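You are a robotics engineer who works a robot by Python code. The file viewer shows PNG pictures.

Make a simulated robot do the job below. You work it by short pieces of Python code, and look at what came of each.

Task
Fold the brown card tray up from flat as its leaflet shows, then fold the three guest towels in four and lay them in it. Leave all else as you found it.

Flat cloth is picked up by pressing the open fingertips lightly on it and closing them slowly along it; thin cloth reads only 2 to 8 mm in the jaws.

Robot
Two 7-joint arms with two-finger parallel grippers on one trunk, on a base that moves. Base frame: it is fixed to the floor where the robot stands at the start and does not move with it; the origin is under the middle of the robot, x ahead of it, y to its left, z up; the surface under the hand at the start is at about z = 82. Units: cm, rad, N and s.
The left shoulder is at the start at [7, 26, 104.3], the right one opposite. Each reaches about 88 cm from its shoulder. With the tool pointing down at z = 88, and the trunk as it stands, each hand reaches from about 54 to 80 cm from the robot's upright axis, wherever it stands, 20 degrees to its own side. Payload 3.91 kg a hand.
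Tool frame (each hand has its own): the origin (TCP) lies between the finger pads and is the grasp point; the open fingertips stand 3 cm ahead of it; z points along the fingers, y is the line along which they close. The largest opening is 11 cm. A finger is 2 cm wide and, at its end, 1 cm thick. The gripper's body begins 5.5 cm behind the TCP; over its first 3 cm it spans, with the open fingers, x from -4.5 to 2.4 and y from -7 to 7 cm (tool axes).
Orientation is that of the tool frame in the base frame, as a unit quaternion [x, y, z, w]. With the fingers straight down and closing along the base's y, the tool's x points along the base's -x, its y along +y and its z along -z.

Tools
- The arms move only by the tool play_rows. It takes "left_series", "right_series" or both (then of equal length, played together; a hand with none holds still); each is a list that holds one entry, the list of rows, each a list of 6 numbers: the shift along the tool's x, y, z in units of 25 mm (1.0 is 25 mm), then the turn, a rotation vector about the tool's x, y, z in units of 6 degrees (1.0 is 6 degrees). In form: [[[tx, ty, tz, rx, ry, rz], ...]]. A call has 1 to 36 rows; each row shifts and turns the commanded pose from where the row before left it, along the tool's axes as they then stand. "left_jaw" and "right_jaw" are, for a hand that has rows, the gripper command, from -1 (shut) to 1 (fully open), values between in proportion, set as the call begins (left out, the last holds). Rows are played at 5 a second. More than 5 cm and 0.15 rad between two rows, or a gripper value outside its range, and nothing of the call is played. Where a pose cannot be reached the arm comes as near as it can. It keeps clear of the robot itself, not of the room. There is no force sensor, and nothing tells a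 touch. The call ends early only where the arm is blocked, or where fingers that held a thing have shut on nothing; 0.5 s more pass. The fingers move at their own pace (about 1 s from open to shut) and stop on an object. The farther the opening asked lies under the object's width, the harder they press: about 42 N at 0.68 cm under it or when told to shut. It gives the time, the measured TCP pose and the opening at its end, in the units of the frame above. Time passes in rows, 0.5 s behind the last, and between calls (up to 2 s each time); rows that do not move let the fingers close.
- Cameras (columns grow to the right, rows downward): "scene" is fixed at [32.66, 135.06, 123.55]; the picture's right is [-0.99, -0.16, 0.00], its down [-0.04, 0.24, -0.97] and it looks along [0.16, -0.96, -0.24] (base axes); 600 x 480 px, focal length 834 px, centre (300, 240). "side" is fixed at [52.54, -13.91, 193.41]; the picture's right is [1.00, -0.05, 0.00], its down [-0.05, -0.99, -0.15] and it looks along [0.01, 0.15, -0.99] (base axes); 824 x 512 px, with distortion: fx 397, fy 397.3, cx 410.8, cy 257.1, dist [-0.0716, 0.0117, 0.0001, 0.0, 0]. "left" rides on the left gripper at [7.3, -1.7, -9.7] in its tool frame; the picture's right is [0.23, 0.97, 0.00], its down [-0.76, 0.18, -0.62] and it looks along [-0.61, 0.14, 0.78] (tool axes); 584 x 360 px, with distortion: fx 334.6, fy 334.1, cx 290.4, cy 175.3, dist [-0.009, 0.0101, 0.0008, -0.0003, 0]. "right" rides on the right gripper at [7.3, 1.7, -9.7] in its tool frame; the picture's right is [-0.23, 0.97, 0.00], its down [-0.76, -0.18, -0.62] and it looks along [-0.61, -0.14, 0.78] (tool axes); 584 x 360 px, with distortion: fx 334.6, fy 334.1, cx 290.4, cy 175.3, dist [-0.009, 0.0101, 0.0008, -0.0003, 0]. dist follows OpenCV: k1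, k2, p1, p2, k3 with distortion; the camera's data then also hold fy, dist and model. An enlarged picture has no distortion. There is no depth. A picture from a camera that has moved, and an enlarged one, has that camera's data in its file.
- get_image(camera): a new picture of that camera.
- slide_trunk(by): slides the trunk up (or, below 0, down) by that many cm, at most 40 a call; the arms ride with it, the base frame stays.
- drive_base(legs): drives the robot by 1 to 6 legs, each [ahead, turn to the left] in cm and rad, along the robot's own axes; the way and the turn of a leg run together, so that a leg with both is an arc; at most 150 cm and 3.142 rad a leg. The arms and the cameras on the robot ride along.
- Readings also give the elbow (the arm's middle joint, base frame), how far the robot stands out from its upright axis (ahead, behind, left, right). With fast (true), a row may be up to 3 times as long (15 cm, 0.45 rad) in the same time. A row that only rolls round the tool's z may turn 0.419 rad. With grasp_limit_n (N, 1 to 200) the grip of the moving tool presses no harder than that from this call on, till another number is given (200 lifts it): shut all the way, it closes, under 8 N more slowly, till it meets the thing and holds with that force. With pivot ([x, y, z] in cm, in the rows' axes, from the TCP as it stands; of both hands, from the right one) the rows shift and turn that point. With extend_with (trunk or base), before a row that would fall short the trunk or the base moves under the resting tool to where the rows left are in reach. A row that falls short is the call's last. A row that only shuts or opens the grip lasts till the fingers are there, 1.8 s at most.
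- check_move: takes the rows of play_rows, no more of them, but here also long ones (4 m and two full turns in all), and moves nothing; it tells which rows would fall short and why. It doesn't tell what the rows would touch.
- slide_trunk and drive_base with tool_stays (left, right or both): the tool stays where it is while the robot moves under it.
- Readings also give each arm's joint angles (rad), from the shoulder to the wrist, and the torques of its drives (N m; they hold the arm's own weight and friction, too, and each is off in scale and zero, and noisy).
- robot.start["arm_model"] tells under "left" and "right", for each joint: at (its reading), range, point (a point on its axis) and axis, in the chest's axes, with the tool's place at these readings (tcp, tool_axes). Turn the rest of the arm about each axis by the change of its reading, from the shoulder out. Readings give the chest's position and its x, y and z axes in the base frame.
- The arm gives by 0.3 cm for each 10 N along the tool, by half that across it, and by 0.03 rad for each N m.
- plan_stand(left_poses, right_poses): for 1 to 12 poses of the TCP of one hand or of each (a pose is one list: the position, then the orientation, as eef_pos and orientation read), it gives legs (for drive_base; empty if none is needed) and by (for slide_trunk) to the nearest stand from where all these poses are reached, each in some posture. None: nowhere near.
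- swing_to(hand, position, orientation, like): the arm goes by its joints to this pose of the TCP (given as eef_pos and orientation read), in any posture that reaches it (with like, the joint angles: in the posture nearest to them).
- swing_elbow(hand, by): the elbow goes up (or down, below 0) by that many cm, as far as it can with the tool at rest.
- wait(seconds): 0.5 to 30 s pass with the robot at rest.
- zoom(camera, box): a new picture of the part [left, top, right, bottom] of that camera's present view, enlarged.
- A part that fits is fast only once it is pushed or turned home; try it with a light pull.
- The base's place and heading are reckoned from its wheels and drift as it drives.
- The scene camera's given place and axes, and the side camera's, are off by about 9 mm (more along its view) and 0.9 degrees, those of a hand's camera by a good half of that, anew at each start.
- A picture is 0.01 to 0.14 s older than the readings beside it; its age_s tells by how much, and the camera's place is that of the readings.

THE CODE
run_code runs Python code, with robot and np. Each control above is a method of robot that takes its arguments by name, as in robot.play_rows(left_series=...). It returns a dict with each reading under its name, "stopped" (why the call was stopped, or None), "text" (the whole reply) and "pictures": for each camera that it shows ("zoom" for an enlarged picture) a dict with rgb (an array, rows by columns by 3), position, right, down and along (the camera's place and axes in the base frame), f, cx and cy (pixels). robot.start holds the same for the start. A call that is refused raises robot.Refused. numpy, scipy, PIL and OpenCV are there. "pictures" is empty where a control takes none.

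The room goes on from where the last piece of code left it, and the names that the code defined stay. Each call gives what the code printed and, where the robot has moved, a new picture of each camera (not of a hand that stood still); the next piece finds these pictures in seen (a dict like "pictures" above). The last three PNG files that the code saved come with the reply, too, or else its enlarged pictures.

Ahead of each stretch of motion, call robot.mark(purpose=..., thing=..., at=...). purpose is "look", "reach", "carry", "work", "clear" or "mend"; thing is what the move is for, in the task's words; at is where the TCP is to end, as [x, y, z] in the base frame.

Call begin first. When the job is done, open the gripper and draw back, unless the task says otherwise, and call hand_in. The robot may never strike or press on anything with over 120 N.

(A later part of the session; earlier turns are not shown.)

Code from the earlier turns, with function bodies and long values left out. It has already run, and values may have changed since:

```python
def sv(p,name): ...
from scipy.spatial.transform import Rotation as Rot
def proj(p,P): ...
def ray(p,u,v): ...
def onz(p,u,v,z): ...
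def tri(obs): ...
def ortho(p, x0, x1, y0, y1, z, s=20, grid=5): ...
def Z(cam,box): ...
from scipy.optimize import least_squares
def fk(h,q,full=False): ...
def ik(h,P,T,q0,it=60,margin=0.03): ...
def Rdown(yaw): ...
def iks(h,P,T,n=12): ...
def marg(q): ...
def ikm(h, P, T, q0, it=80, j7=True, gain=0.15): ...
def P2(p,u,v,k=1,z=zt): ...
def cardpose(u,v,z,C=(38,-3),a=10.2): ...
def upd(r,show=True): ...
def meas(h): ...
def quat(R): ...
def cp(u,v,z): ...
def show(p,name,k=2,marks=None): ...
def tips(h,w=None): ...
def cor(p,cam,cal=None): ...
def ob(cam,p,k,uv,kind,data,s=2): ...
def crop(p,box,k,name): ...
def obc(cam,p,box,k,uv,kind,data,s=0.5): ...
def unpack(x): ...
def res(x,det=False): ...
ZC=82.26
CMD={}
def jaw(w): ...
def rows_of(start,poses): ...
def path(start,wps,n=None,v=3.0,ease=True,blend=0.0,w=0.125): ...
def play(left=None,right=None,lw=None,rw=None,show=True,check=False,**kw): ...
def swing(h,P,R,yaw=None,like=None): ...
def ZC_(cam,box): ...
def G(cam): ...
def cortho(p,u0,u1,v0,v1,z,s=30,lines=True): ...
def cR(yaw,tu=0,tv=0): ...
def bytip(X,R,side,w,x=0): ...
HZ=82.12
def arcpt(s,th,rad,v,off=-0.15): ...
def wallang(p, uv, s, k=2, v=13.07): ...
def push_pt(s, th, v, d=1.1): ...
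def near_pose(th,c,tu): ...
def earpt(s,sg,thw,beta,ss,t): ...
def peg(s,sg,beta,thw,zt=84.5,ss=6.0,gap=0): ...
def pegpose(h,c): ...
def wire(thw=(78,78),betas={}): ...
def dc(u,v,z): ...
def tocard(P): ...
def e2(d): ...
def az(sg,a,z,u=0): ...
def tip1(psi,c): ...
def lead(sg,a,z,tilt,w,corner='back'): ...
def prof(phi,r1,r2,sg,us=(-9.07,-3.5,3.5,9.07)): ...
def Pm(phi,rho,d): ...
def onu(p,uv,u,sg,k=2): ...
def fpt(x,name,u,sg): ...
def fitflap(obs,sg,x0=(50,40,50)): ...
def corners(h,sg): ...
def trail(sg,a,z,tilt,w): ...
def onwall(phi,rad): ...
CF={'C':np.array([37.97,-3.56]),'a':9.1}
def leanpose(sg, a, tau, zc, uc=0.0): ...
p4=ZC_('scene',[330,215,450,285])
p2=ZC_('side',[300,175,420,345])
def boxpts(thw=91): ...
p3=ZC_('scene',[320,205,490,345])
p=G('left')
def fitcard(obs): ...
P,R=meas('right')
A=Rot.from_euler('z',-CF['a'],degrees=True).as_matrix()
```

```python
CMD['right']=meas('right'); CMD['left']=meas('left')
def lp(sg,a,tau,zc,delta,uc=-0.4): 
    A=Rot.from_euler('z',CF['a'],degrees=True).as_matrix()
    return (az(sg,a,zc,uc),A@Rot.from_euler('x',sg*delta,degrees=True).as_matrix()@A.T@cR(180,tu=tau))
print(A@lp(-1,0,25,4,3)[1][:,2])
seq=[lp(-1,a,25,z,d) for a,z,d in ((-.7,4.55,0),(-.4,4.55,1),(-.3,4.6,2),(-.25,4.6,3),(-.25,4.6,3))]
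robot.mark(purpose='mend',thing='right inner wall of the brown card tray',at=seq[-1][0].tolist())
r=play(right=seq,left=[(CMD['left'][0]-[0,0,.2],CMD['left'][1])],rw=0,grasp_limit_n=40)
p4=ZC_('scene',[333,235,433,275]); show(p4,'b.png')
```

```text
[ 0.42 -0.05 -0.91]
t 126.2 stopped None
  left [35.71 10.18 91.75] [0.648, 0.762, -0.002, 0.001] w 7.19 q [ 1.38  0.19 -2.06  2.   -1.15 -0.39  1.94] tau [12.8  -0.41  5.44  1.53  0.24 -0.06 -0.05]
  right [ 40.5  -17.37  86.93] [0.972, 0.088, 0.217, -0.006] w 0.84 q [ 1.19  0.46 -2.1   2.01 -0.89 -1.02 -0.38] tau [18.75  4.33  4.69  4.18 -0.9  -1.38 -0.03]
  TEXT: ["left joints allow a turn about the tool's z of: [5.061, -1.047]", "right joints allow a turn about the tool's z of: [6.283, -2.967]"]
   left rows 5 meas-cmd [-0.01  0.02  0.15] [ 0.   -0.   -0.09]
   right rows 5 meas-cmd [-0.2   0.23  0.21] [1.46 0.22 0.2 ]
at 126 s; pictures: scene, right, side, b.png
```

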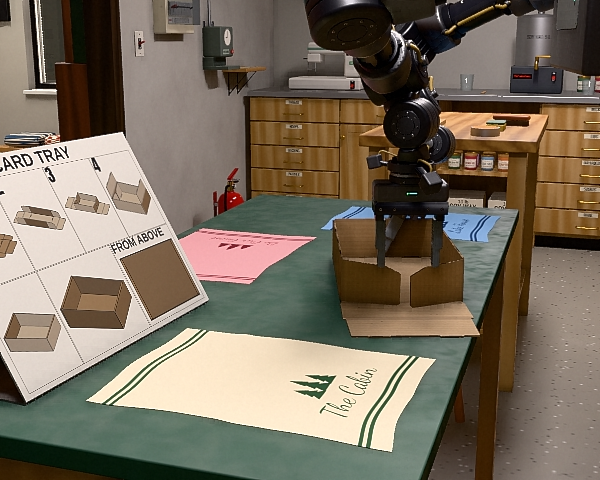

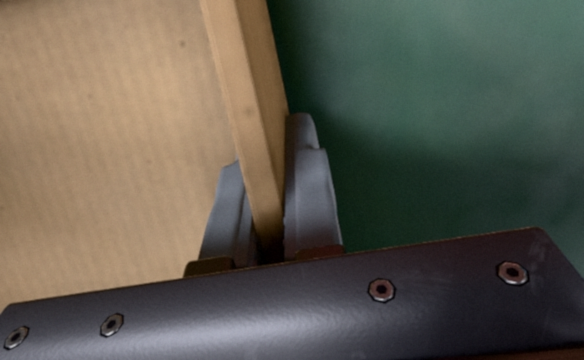

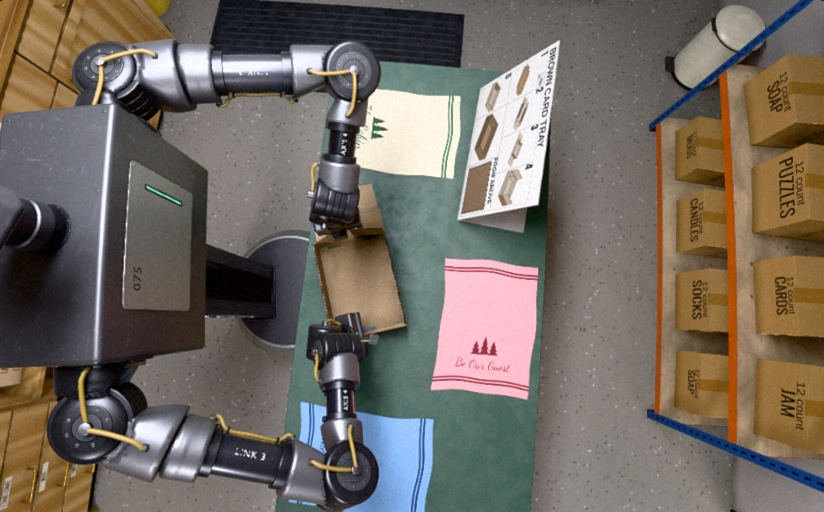

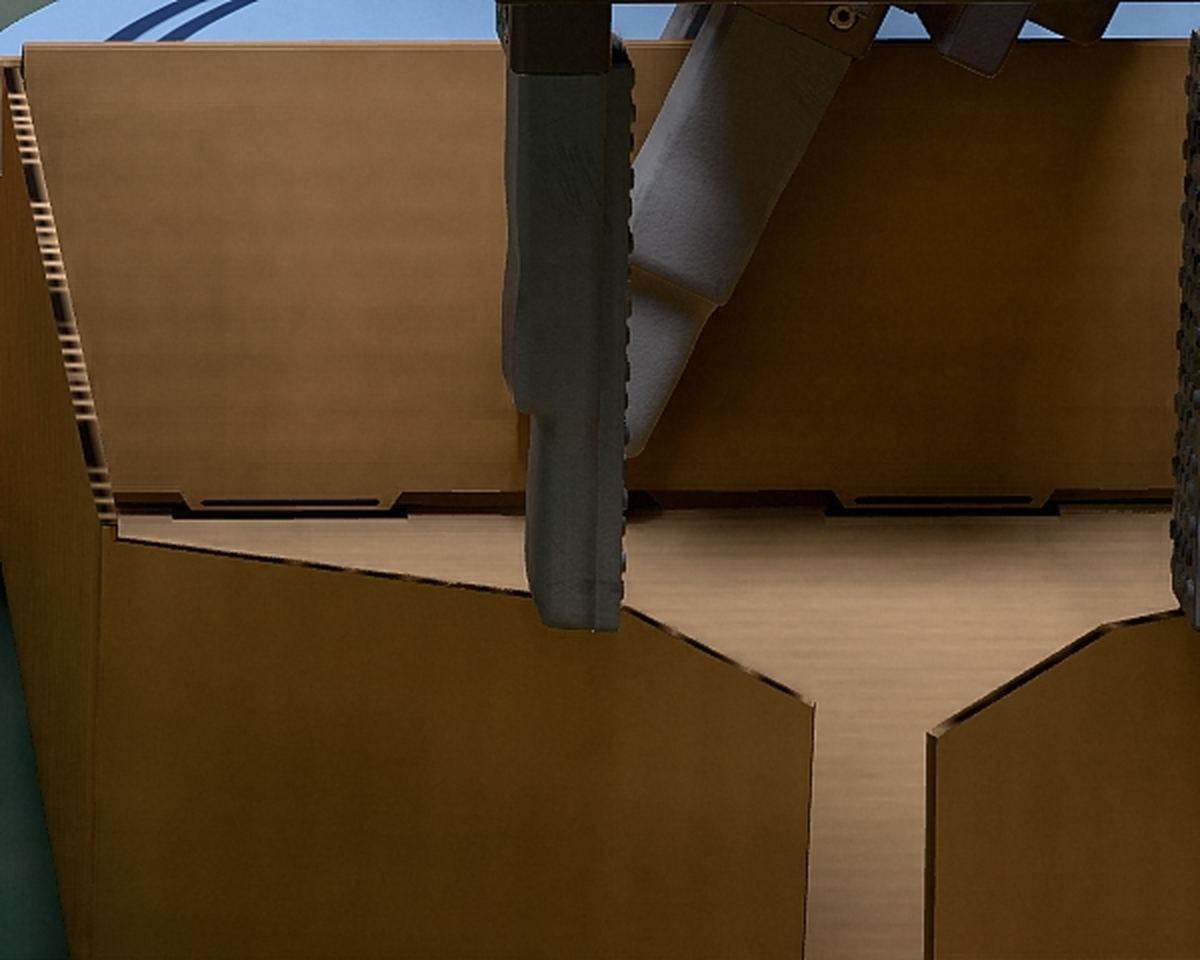

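```python
seq=[lp(-1,-.25,26,z,3.5) for z in (4.2,3.7,3.2,2.8,2.6,2.6)]
robot.mark(purpose='work',thing='top of the right inner wall of the brown card tray',at=seq[-1][0].tolist())
r=play(right=seq,rw=0,grasp_limit_n=22)
p4=ZC_('scene',[333,235,433,275]); show(p4,'b.png')
```

```text
t 127.8 stopped None
  left [35.68 10.17 91.77] [0.647, 0.763, -0.003, 0.002] w 7.22 q [ 1.38  0.19 -2.06  2.   -1.15 -0.38  1.94] tau [12.31 -0.27  5.03  2.64  0.2   0.34 -0.06]
  right [ 40.52 -17.43  86.2 ] [0.972, 0.089, 0.219, -0.005] w 0.96 q [ 1.18  0.46 -2.12  1.99 -0.82 -1.02 -0.45] tau [ 3.12  1.89 -2.6   0.5  -1.13  2.07  0.02]
  TEXT: ["right joints allow a turn about the tool's z of: [6.283, -2.793]"]
   right rows 6 meas-cmd [-0.18  0.17  1.48] [1.67 1.06 0.24]
at 128 s; pictures: scene, right, side, b.png
```

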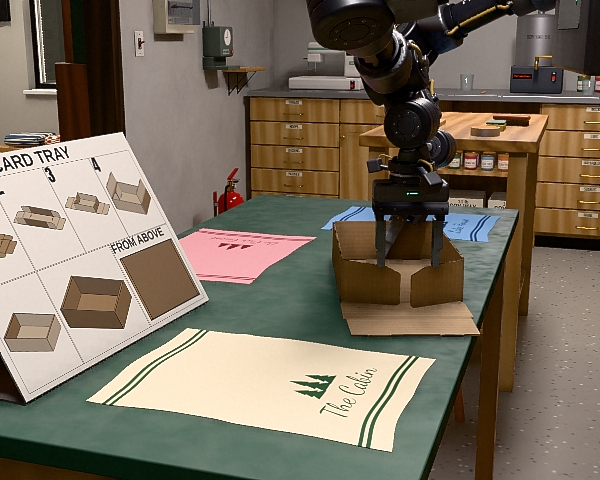

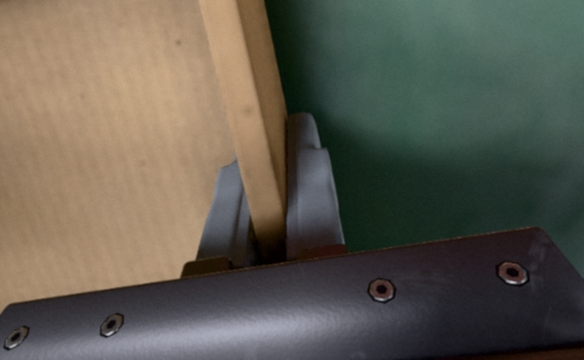

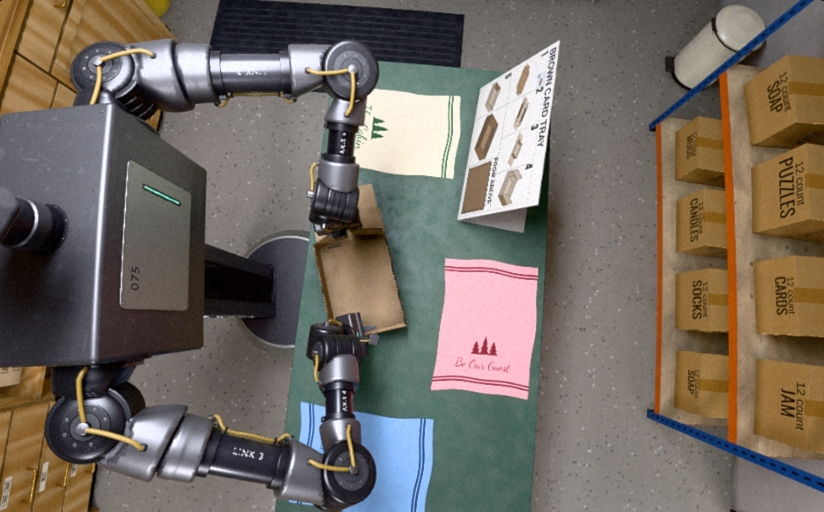

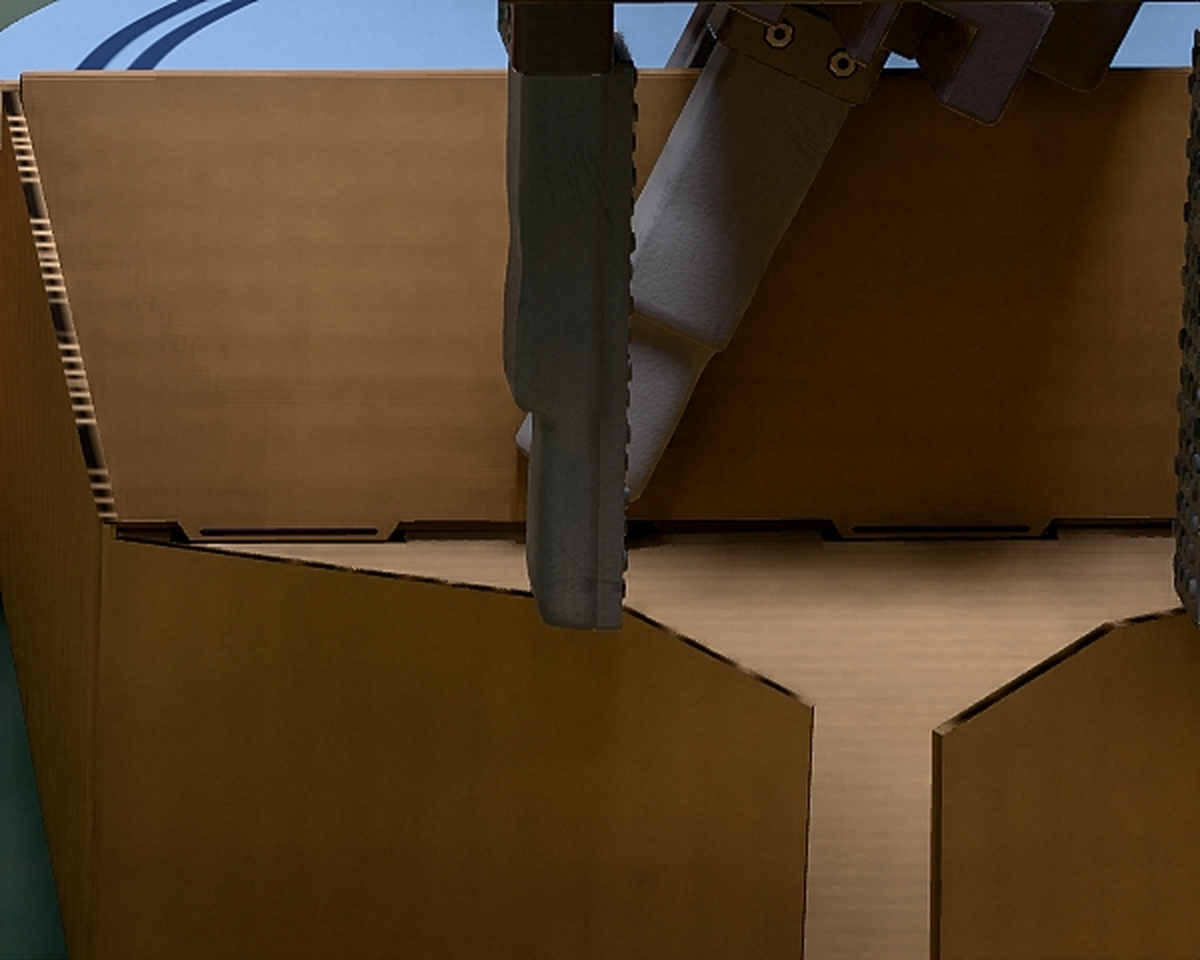

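```python
seq=[lp(-1,-.25,26,z,3.5) for z in (2.6,2.6,2.6,2.55)]
r=play(right=seq,rw=0,grasp_limit_n=10)
p4=ZC_('scene',[333,235,433,275]); show(p4,'b.png')
p=ZC_('right',[170,0,370,130]); show(p,'a.png')
```

```text
t 128.7 stopped None
  left [35.68 10.18 91.77] [0.647, 0.763, -0.003, 0.002] w 7.22 q [ 1.38  0.19 -2.06  2.   -1.15 -0.38  1.94] tau [12.84 -0.58  5.05  2.49  0.    0.19 -0.09]
  right [ 40.47 -17.45  85.99] [0.973, 0.092, 0.211, -0.001] w 1.02 q [ 1.18  0.45 -2.11  1.98 -0.85 -1.   -0.43] tau [ 6.19  3.27 -1.34  0.23 -0.46  0.64  0.  ]
  TEXT: ["right joints allow a turn about the tool's z of: [6.283, -2.793]"]
   right rows 4 meas-cmd [-0.23  0.15  1.32] [1.06 1.93 0.45]
at 129 s; pictures: scene, side, b.png, a.png
```

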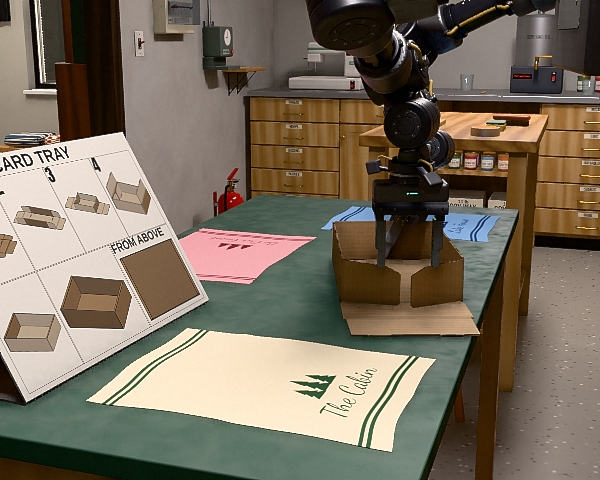

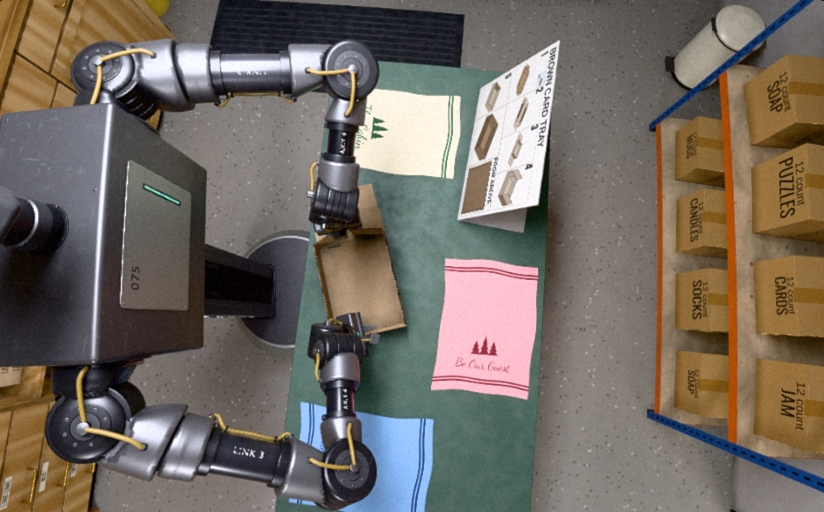

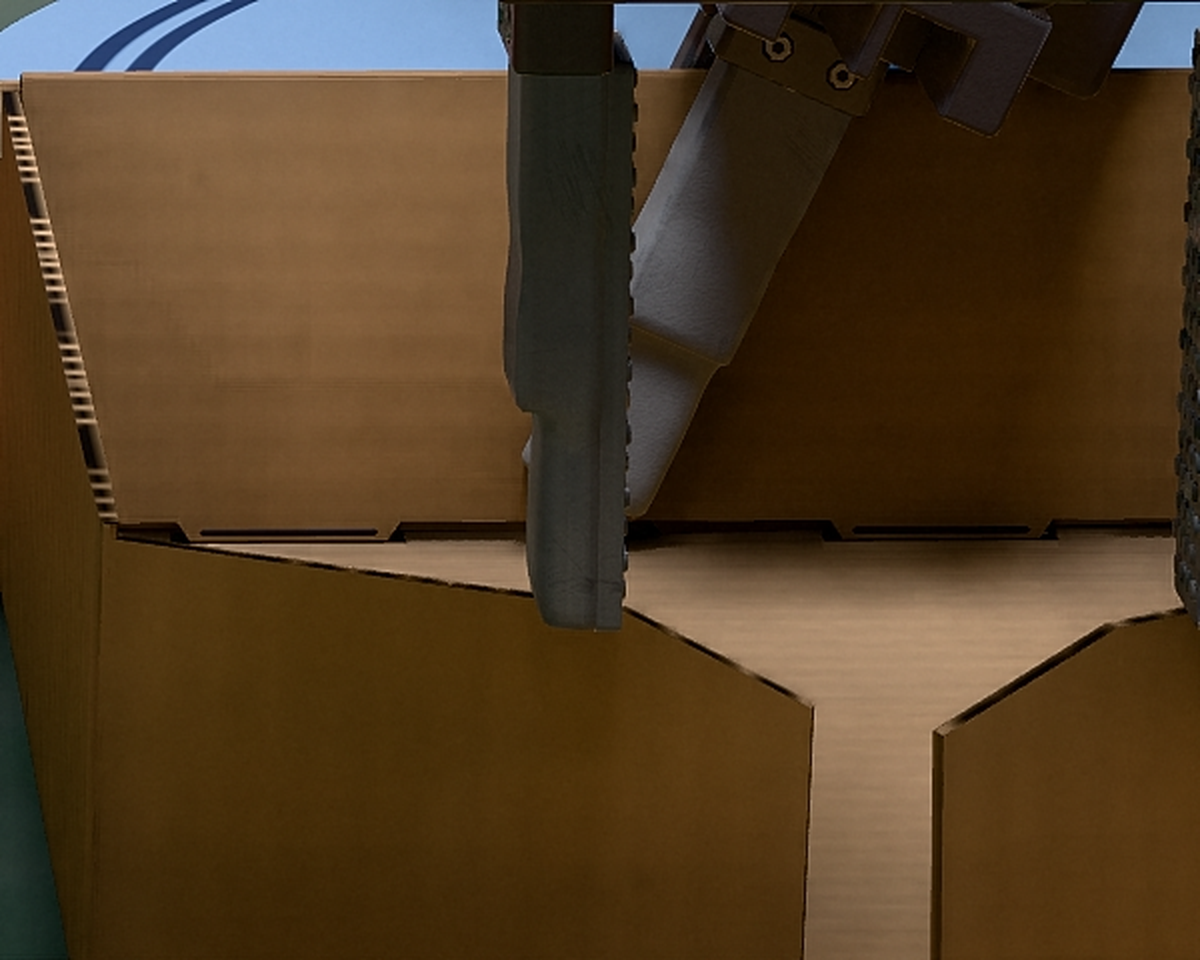

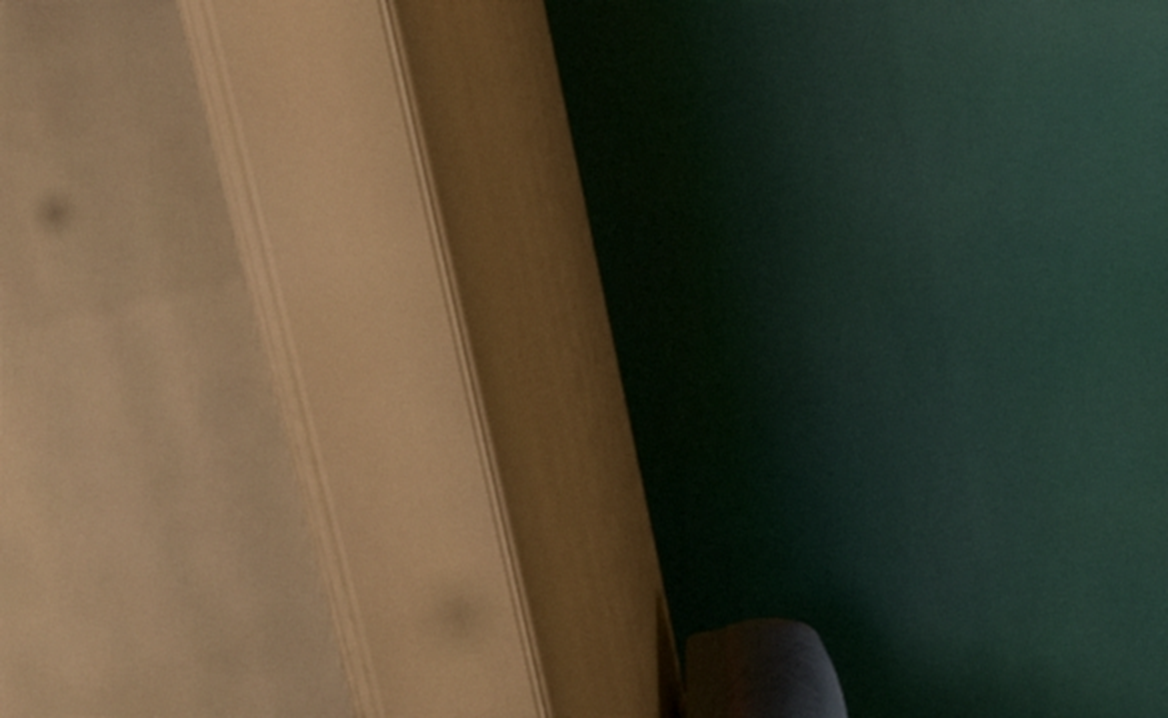

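```python
print(CMD)
print(meas('left'), meas('right'))
```

```text
{'right': (array([ 40.7 , -17.6 ,  84.67]), array([[ 0.88,  0.17,  0.44],
       [ 0.18, -0.98,  0.02],
       [ 0.44,  0.06, -0.9 ]])), 'left': (array([35.72, 10.16, 91.6 ]), array([[-0.16,  0.99, -0.  ],
       [ 0.99,  0.16, -0.  ],
       [-0.  , -0.  , -1.  ]]))}
(array([35.68, 10.18, 91.77]), array([[-0.16,  0.99, -0.  ],
       [ 0.99,  0.16, -0.01],
       [-0.01, -0.  , -1.  ]])) (array([ 40.47, -17.45,  85.99]), array([[ 0.89,  0.18,  0.41],
       [ 0.18, -0.98,  0.04],
       [ 0.41,  0.04, -0.91]]))
at 129 s; pictures: none, as the robot has not moved
```

```python
p=G('scene'); show(p,'a.png')
p=G('right'); show(p,'b.png')
p=G('left'); show(p,'c.png')
```

```text
at 129 s; pictures: a.png, b.png, c.png
```

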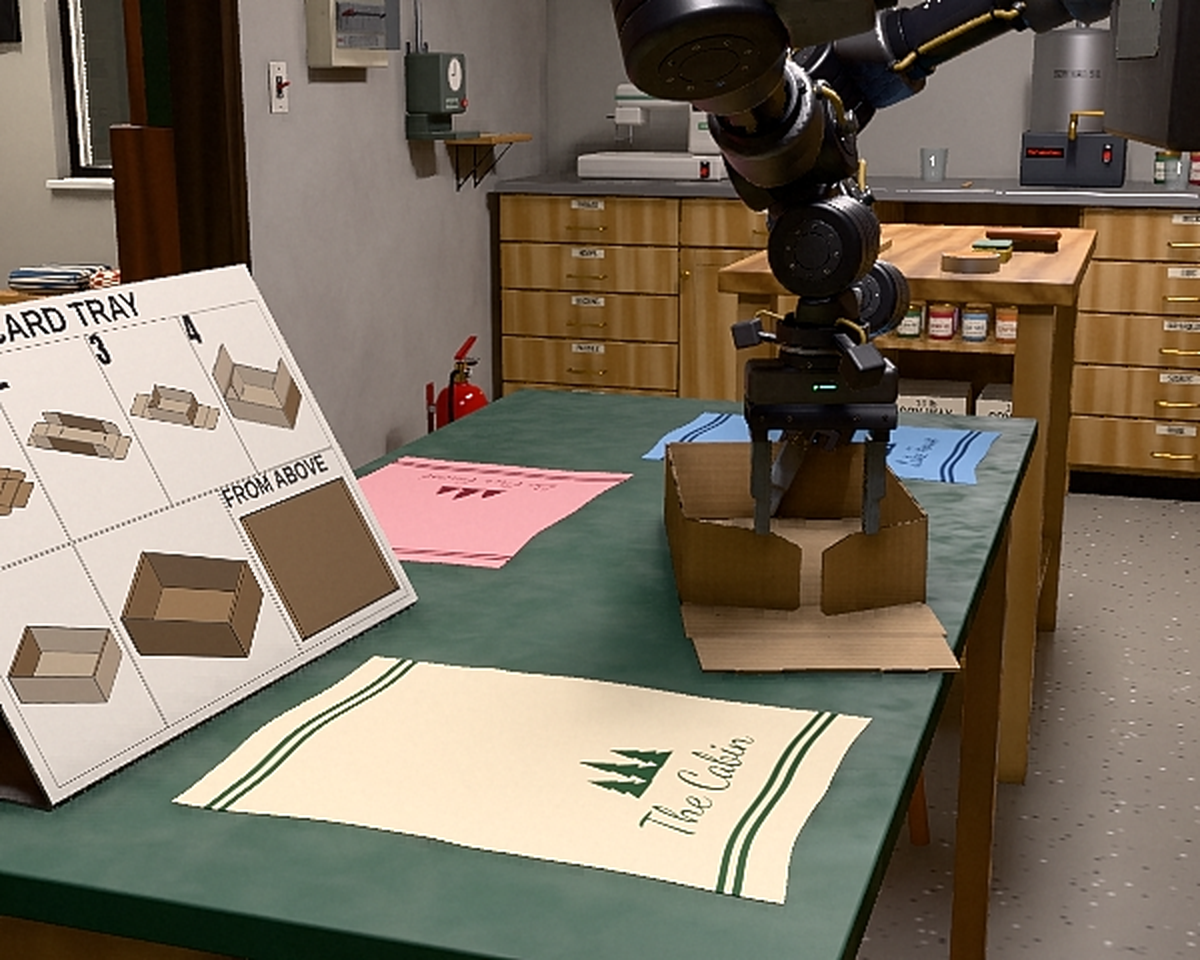

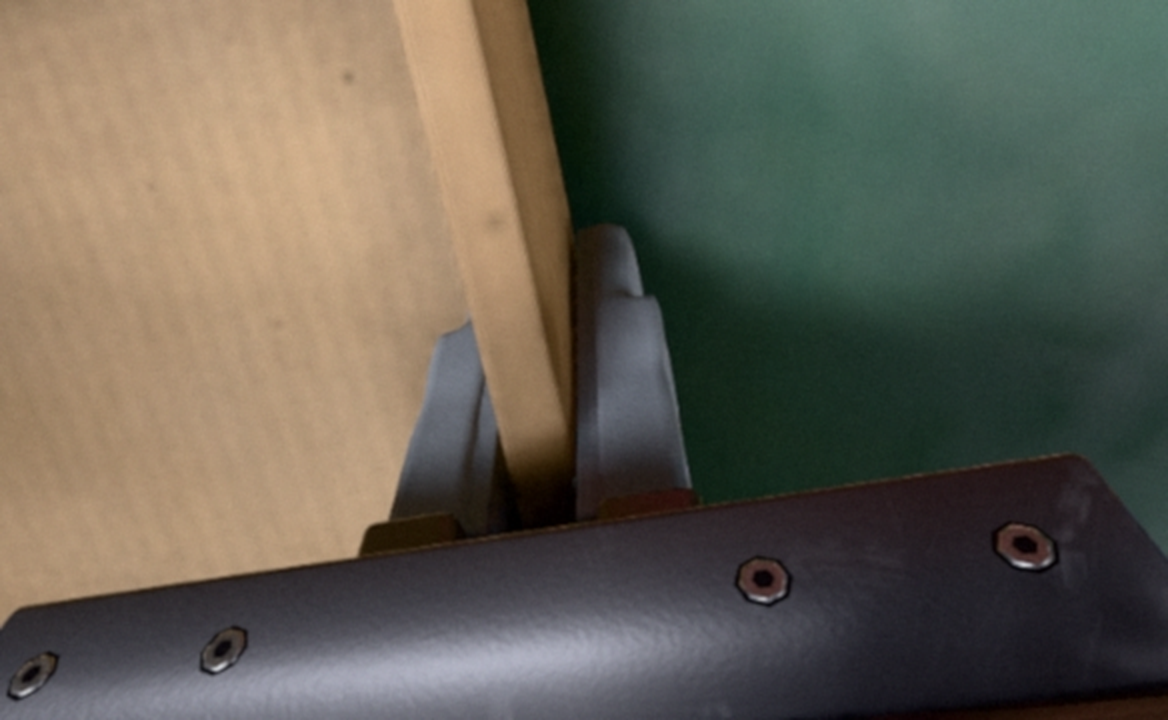

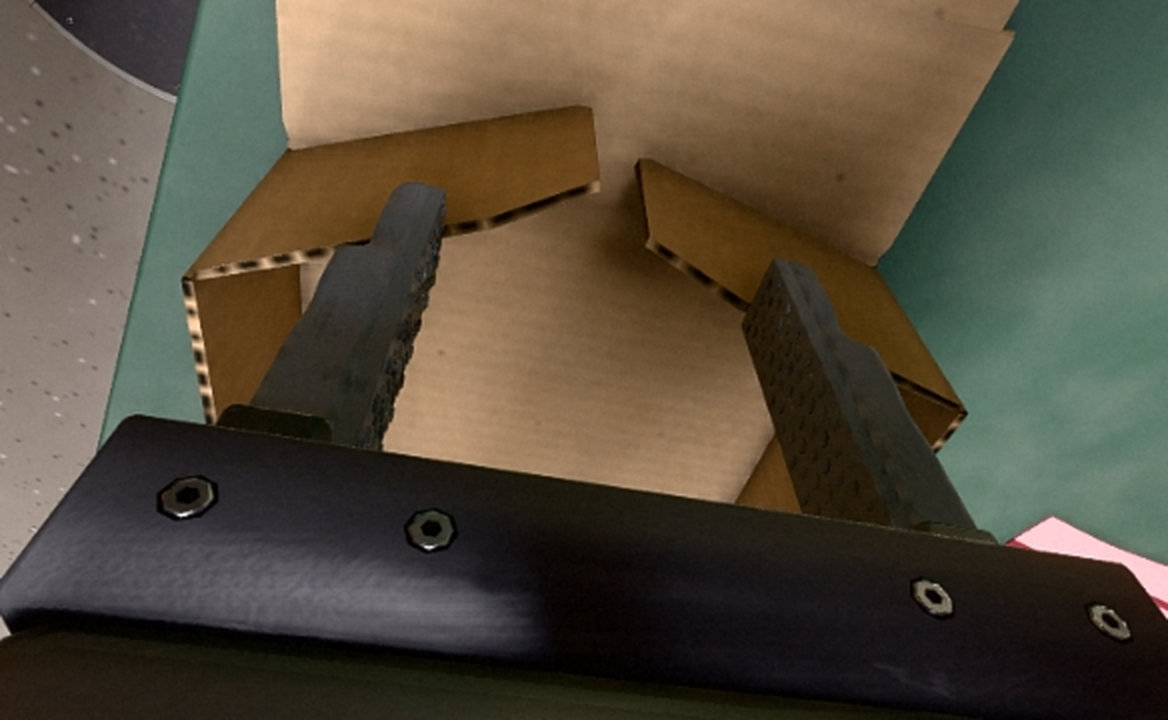

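```python
p=ZC_('scene',[325,205,465,275]); show(p,'a.png',k=2)
print(p['rgb'].shape)
p=ZC_('scene',[333,245,383,275]); show(p,'b.png',k=2)
p=G('side'); show(p,'c.png',k=2)
```

```text
(480, 600, 3)
at 129 s; pictures: a.png, b.png, c.png
```

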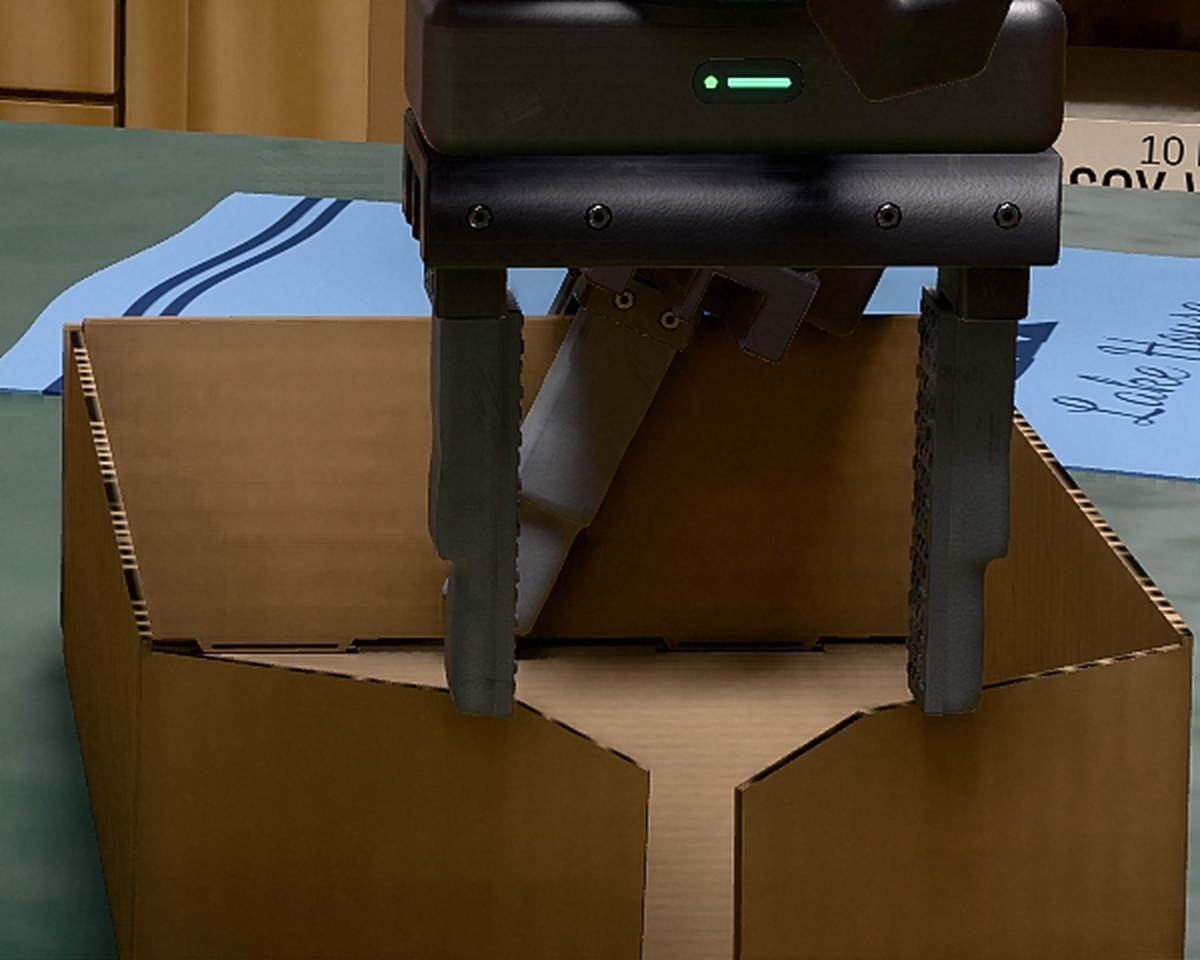

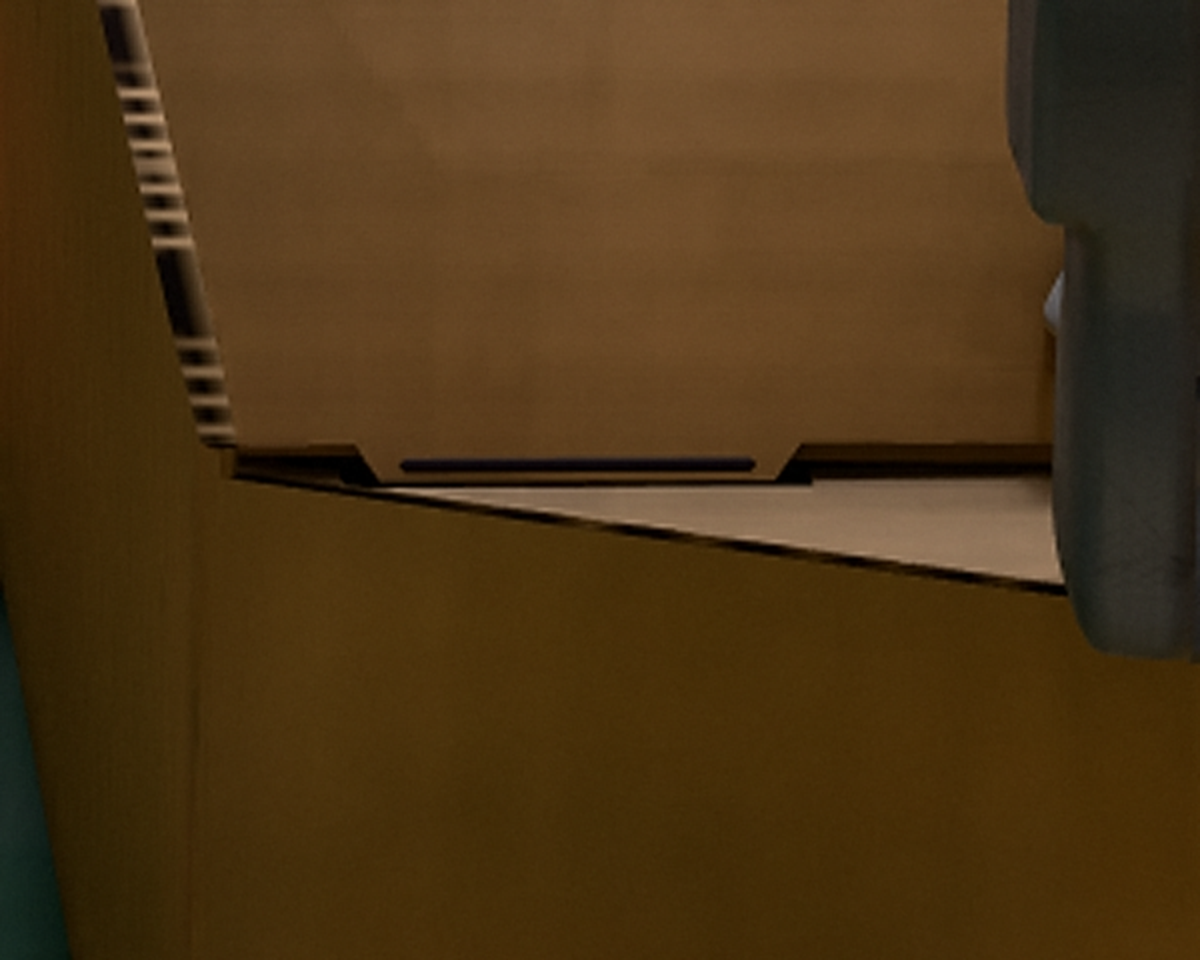

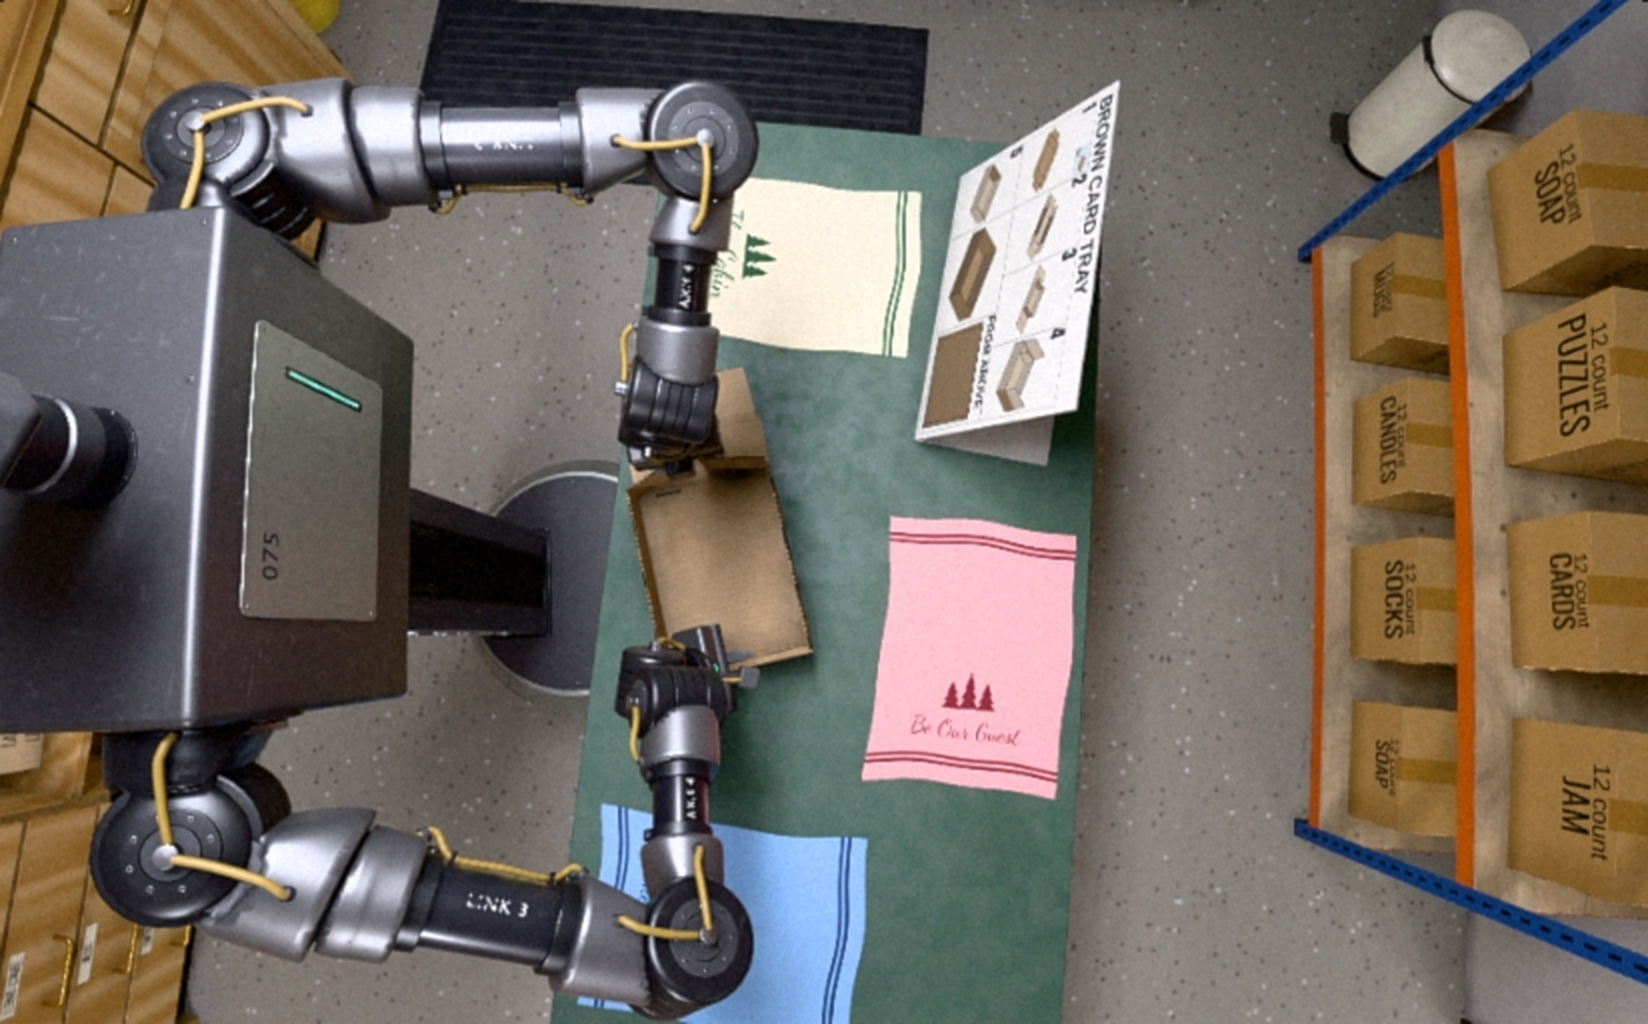

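```python
p=ZC_('scene',[326,225,351,245]); show(p,'a.png',k=2)
p=ZC_('scene',[385,215,435,255]); show(p,'b.png',k=2)
p=ZC_('side',[370,305,420,345]); show(p,'c.png',k=2)
```

```text
at 129 s; pictures: a.png, b.png, c.png
```

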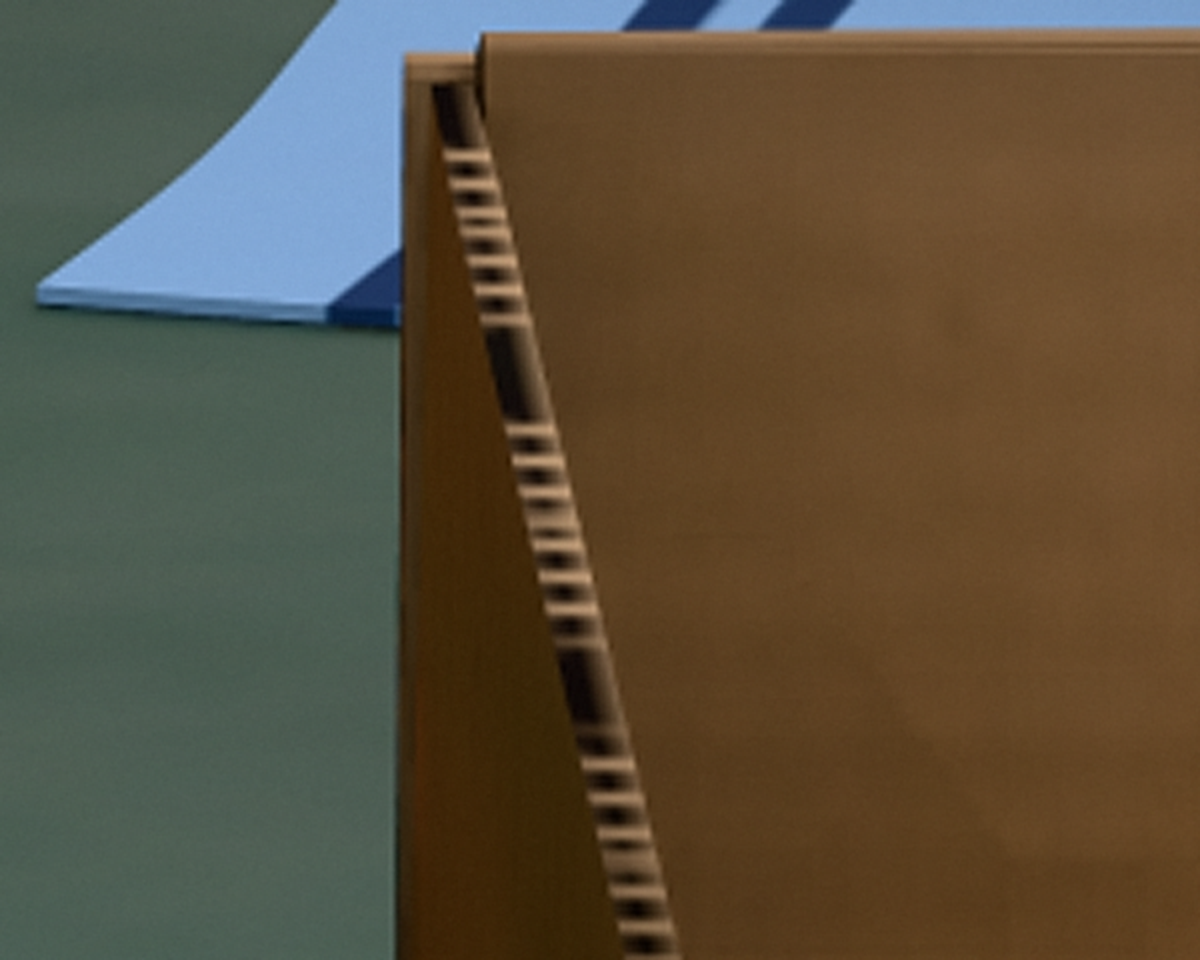

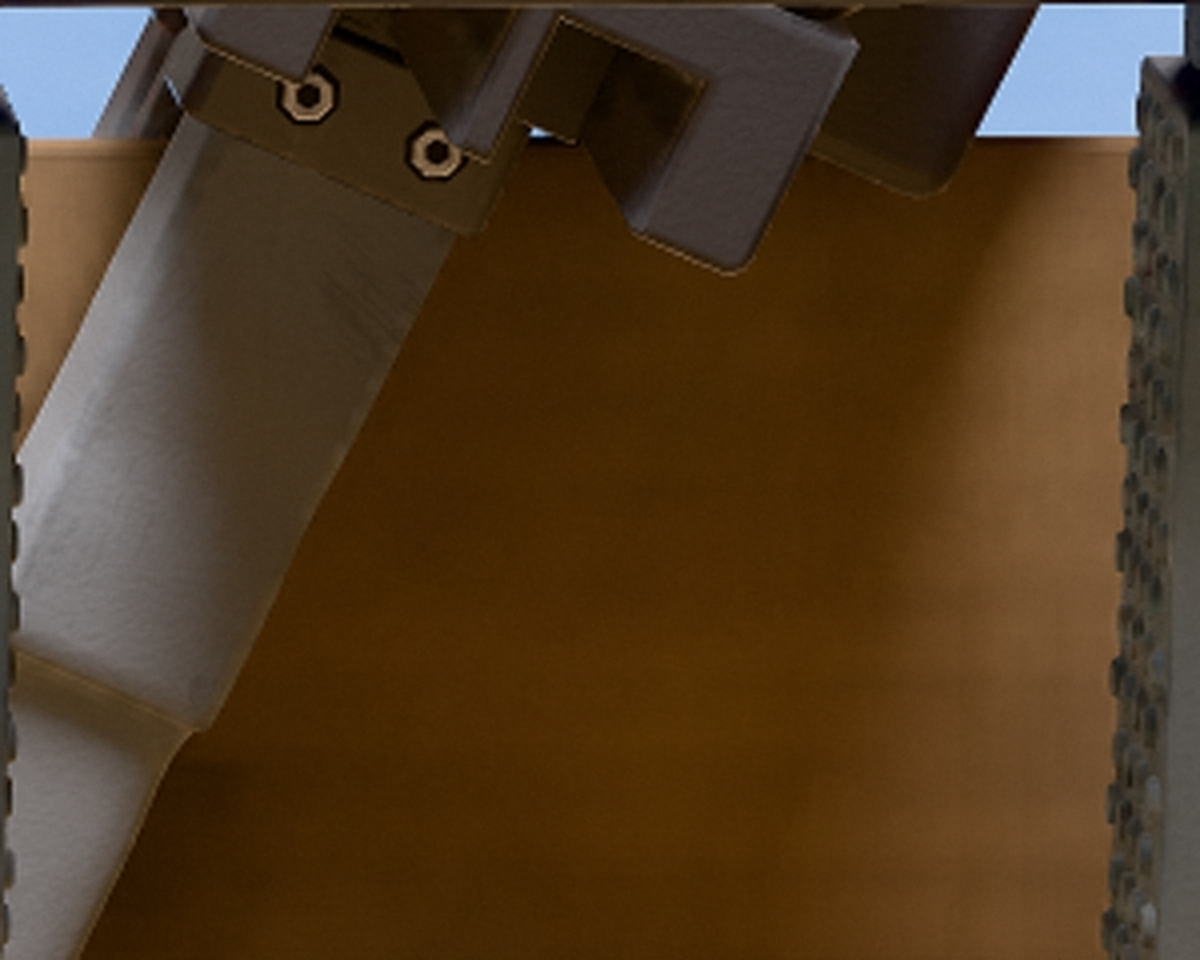

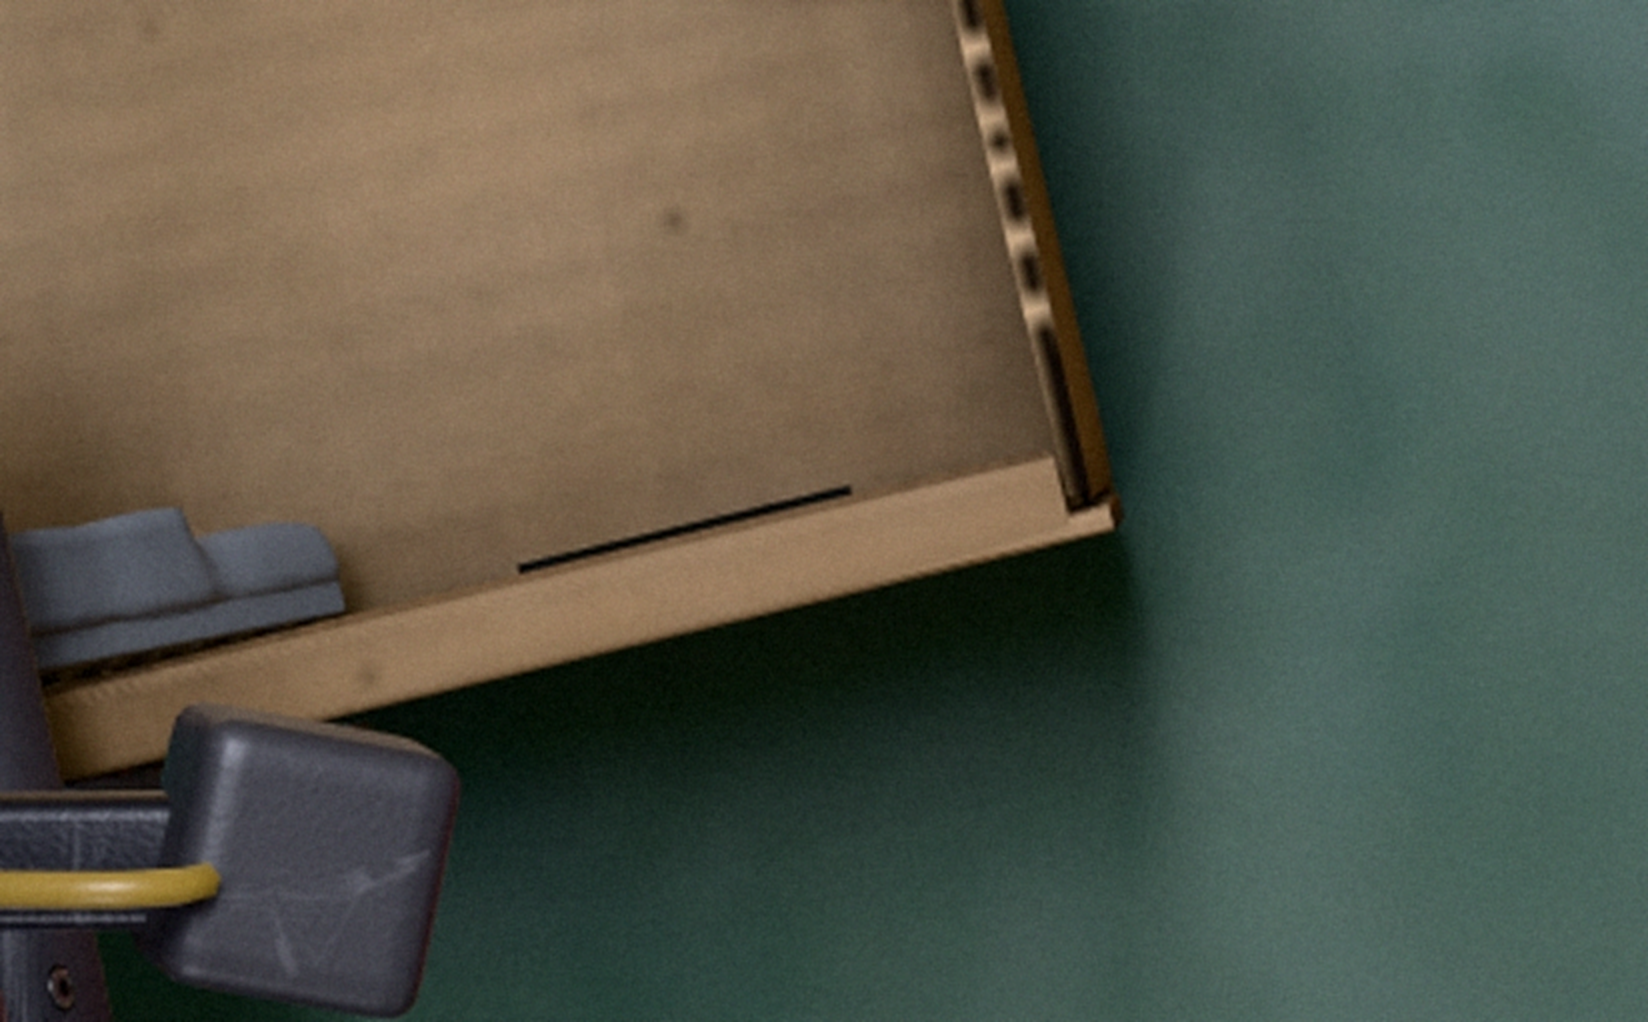

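```python
pa=ZC_('side',[380,320,410,338]); show(pa,'a.png',k=2)
pb=ZC_('side',[312,228,362,259]); show(pb,'b.png',k=2)
pc=ZC_('scene',[395,250,440,280]); show(pc,'c.png',k=2)
```

```text
at 129 s; pictures: a.png, b.png, c.png
```

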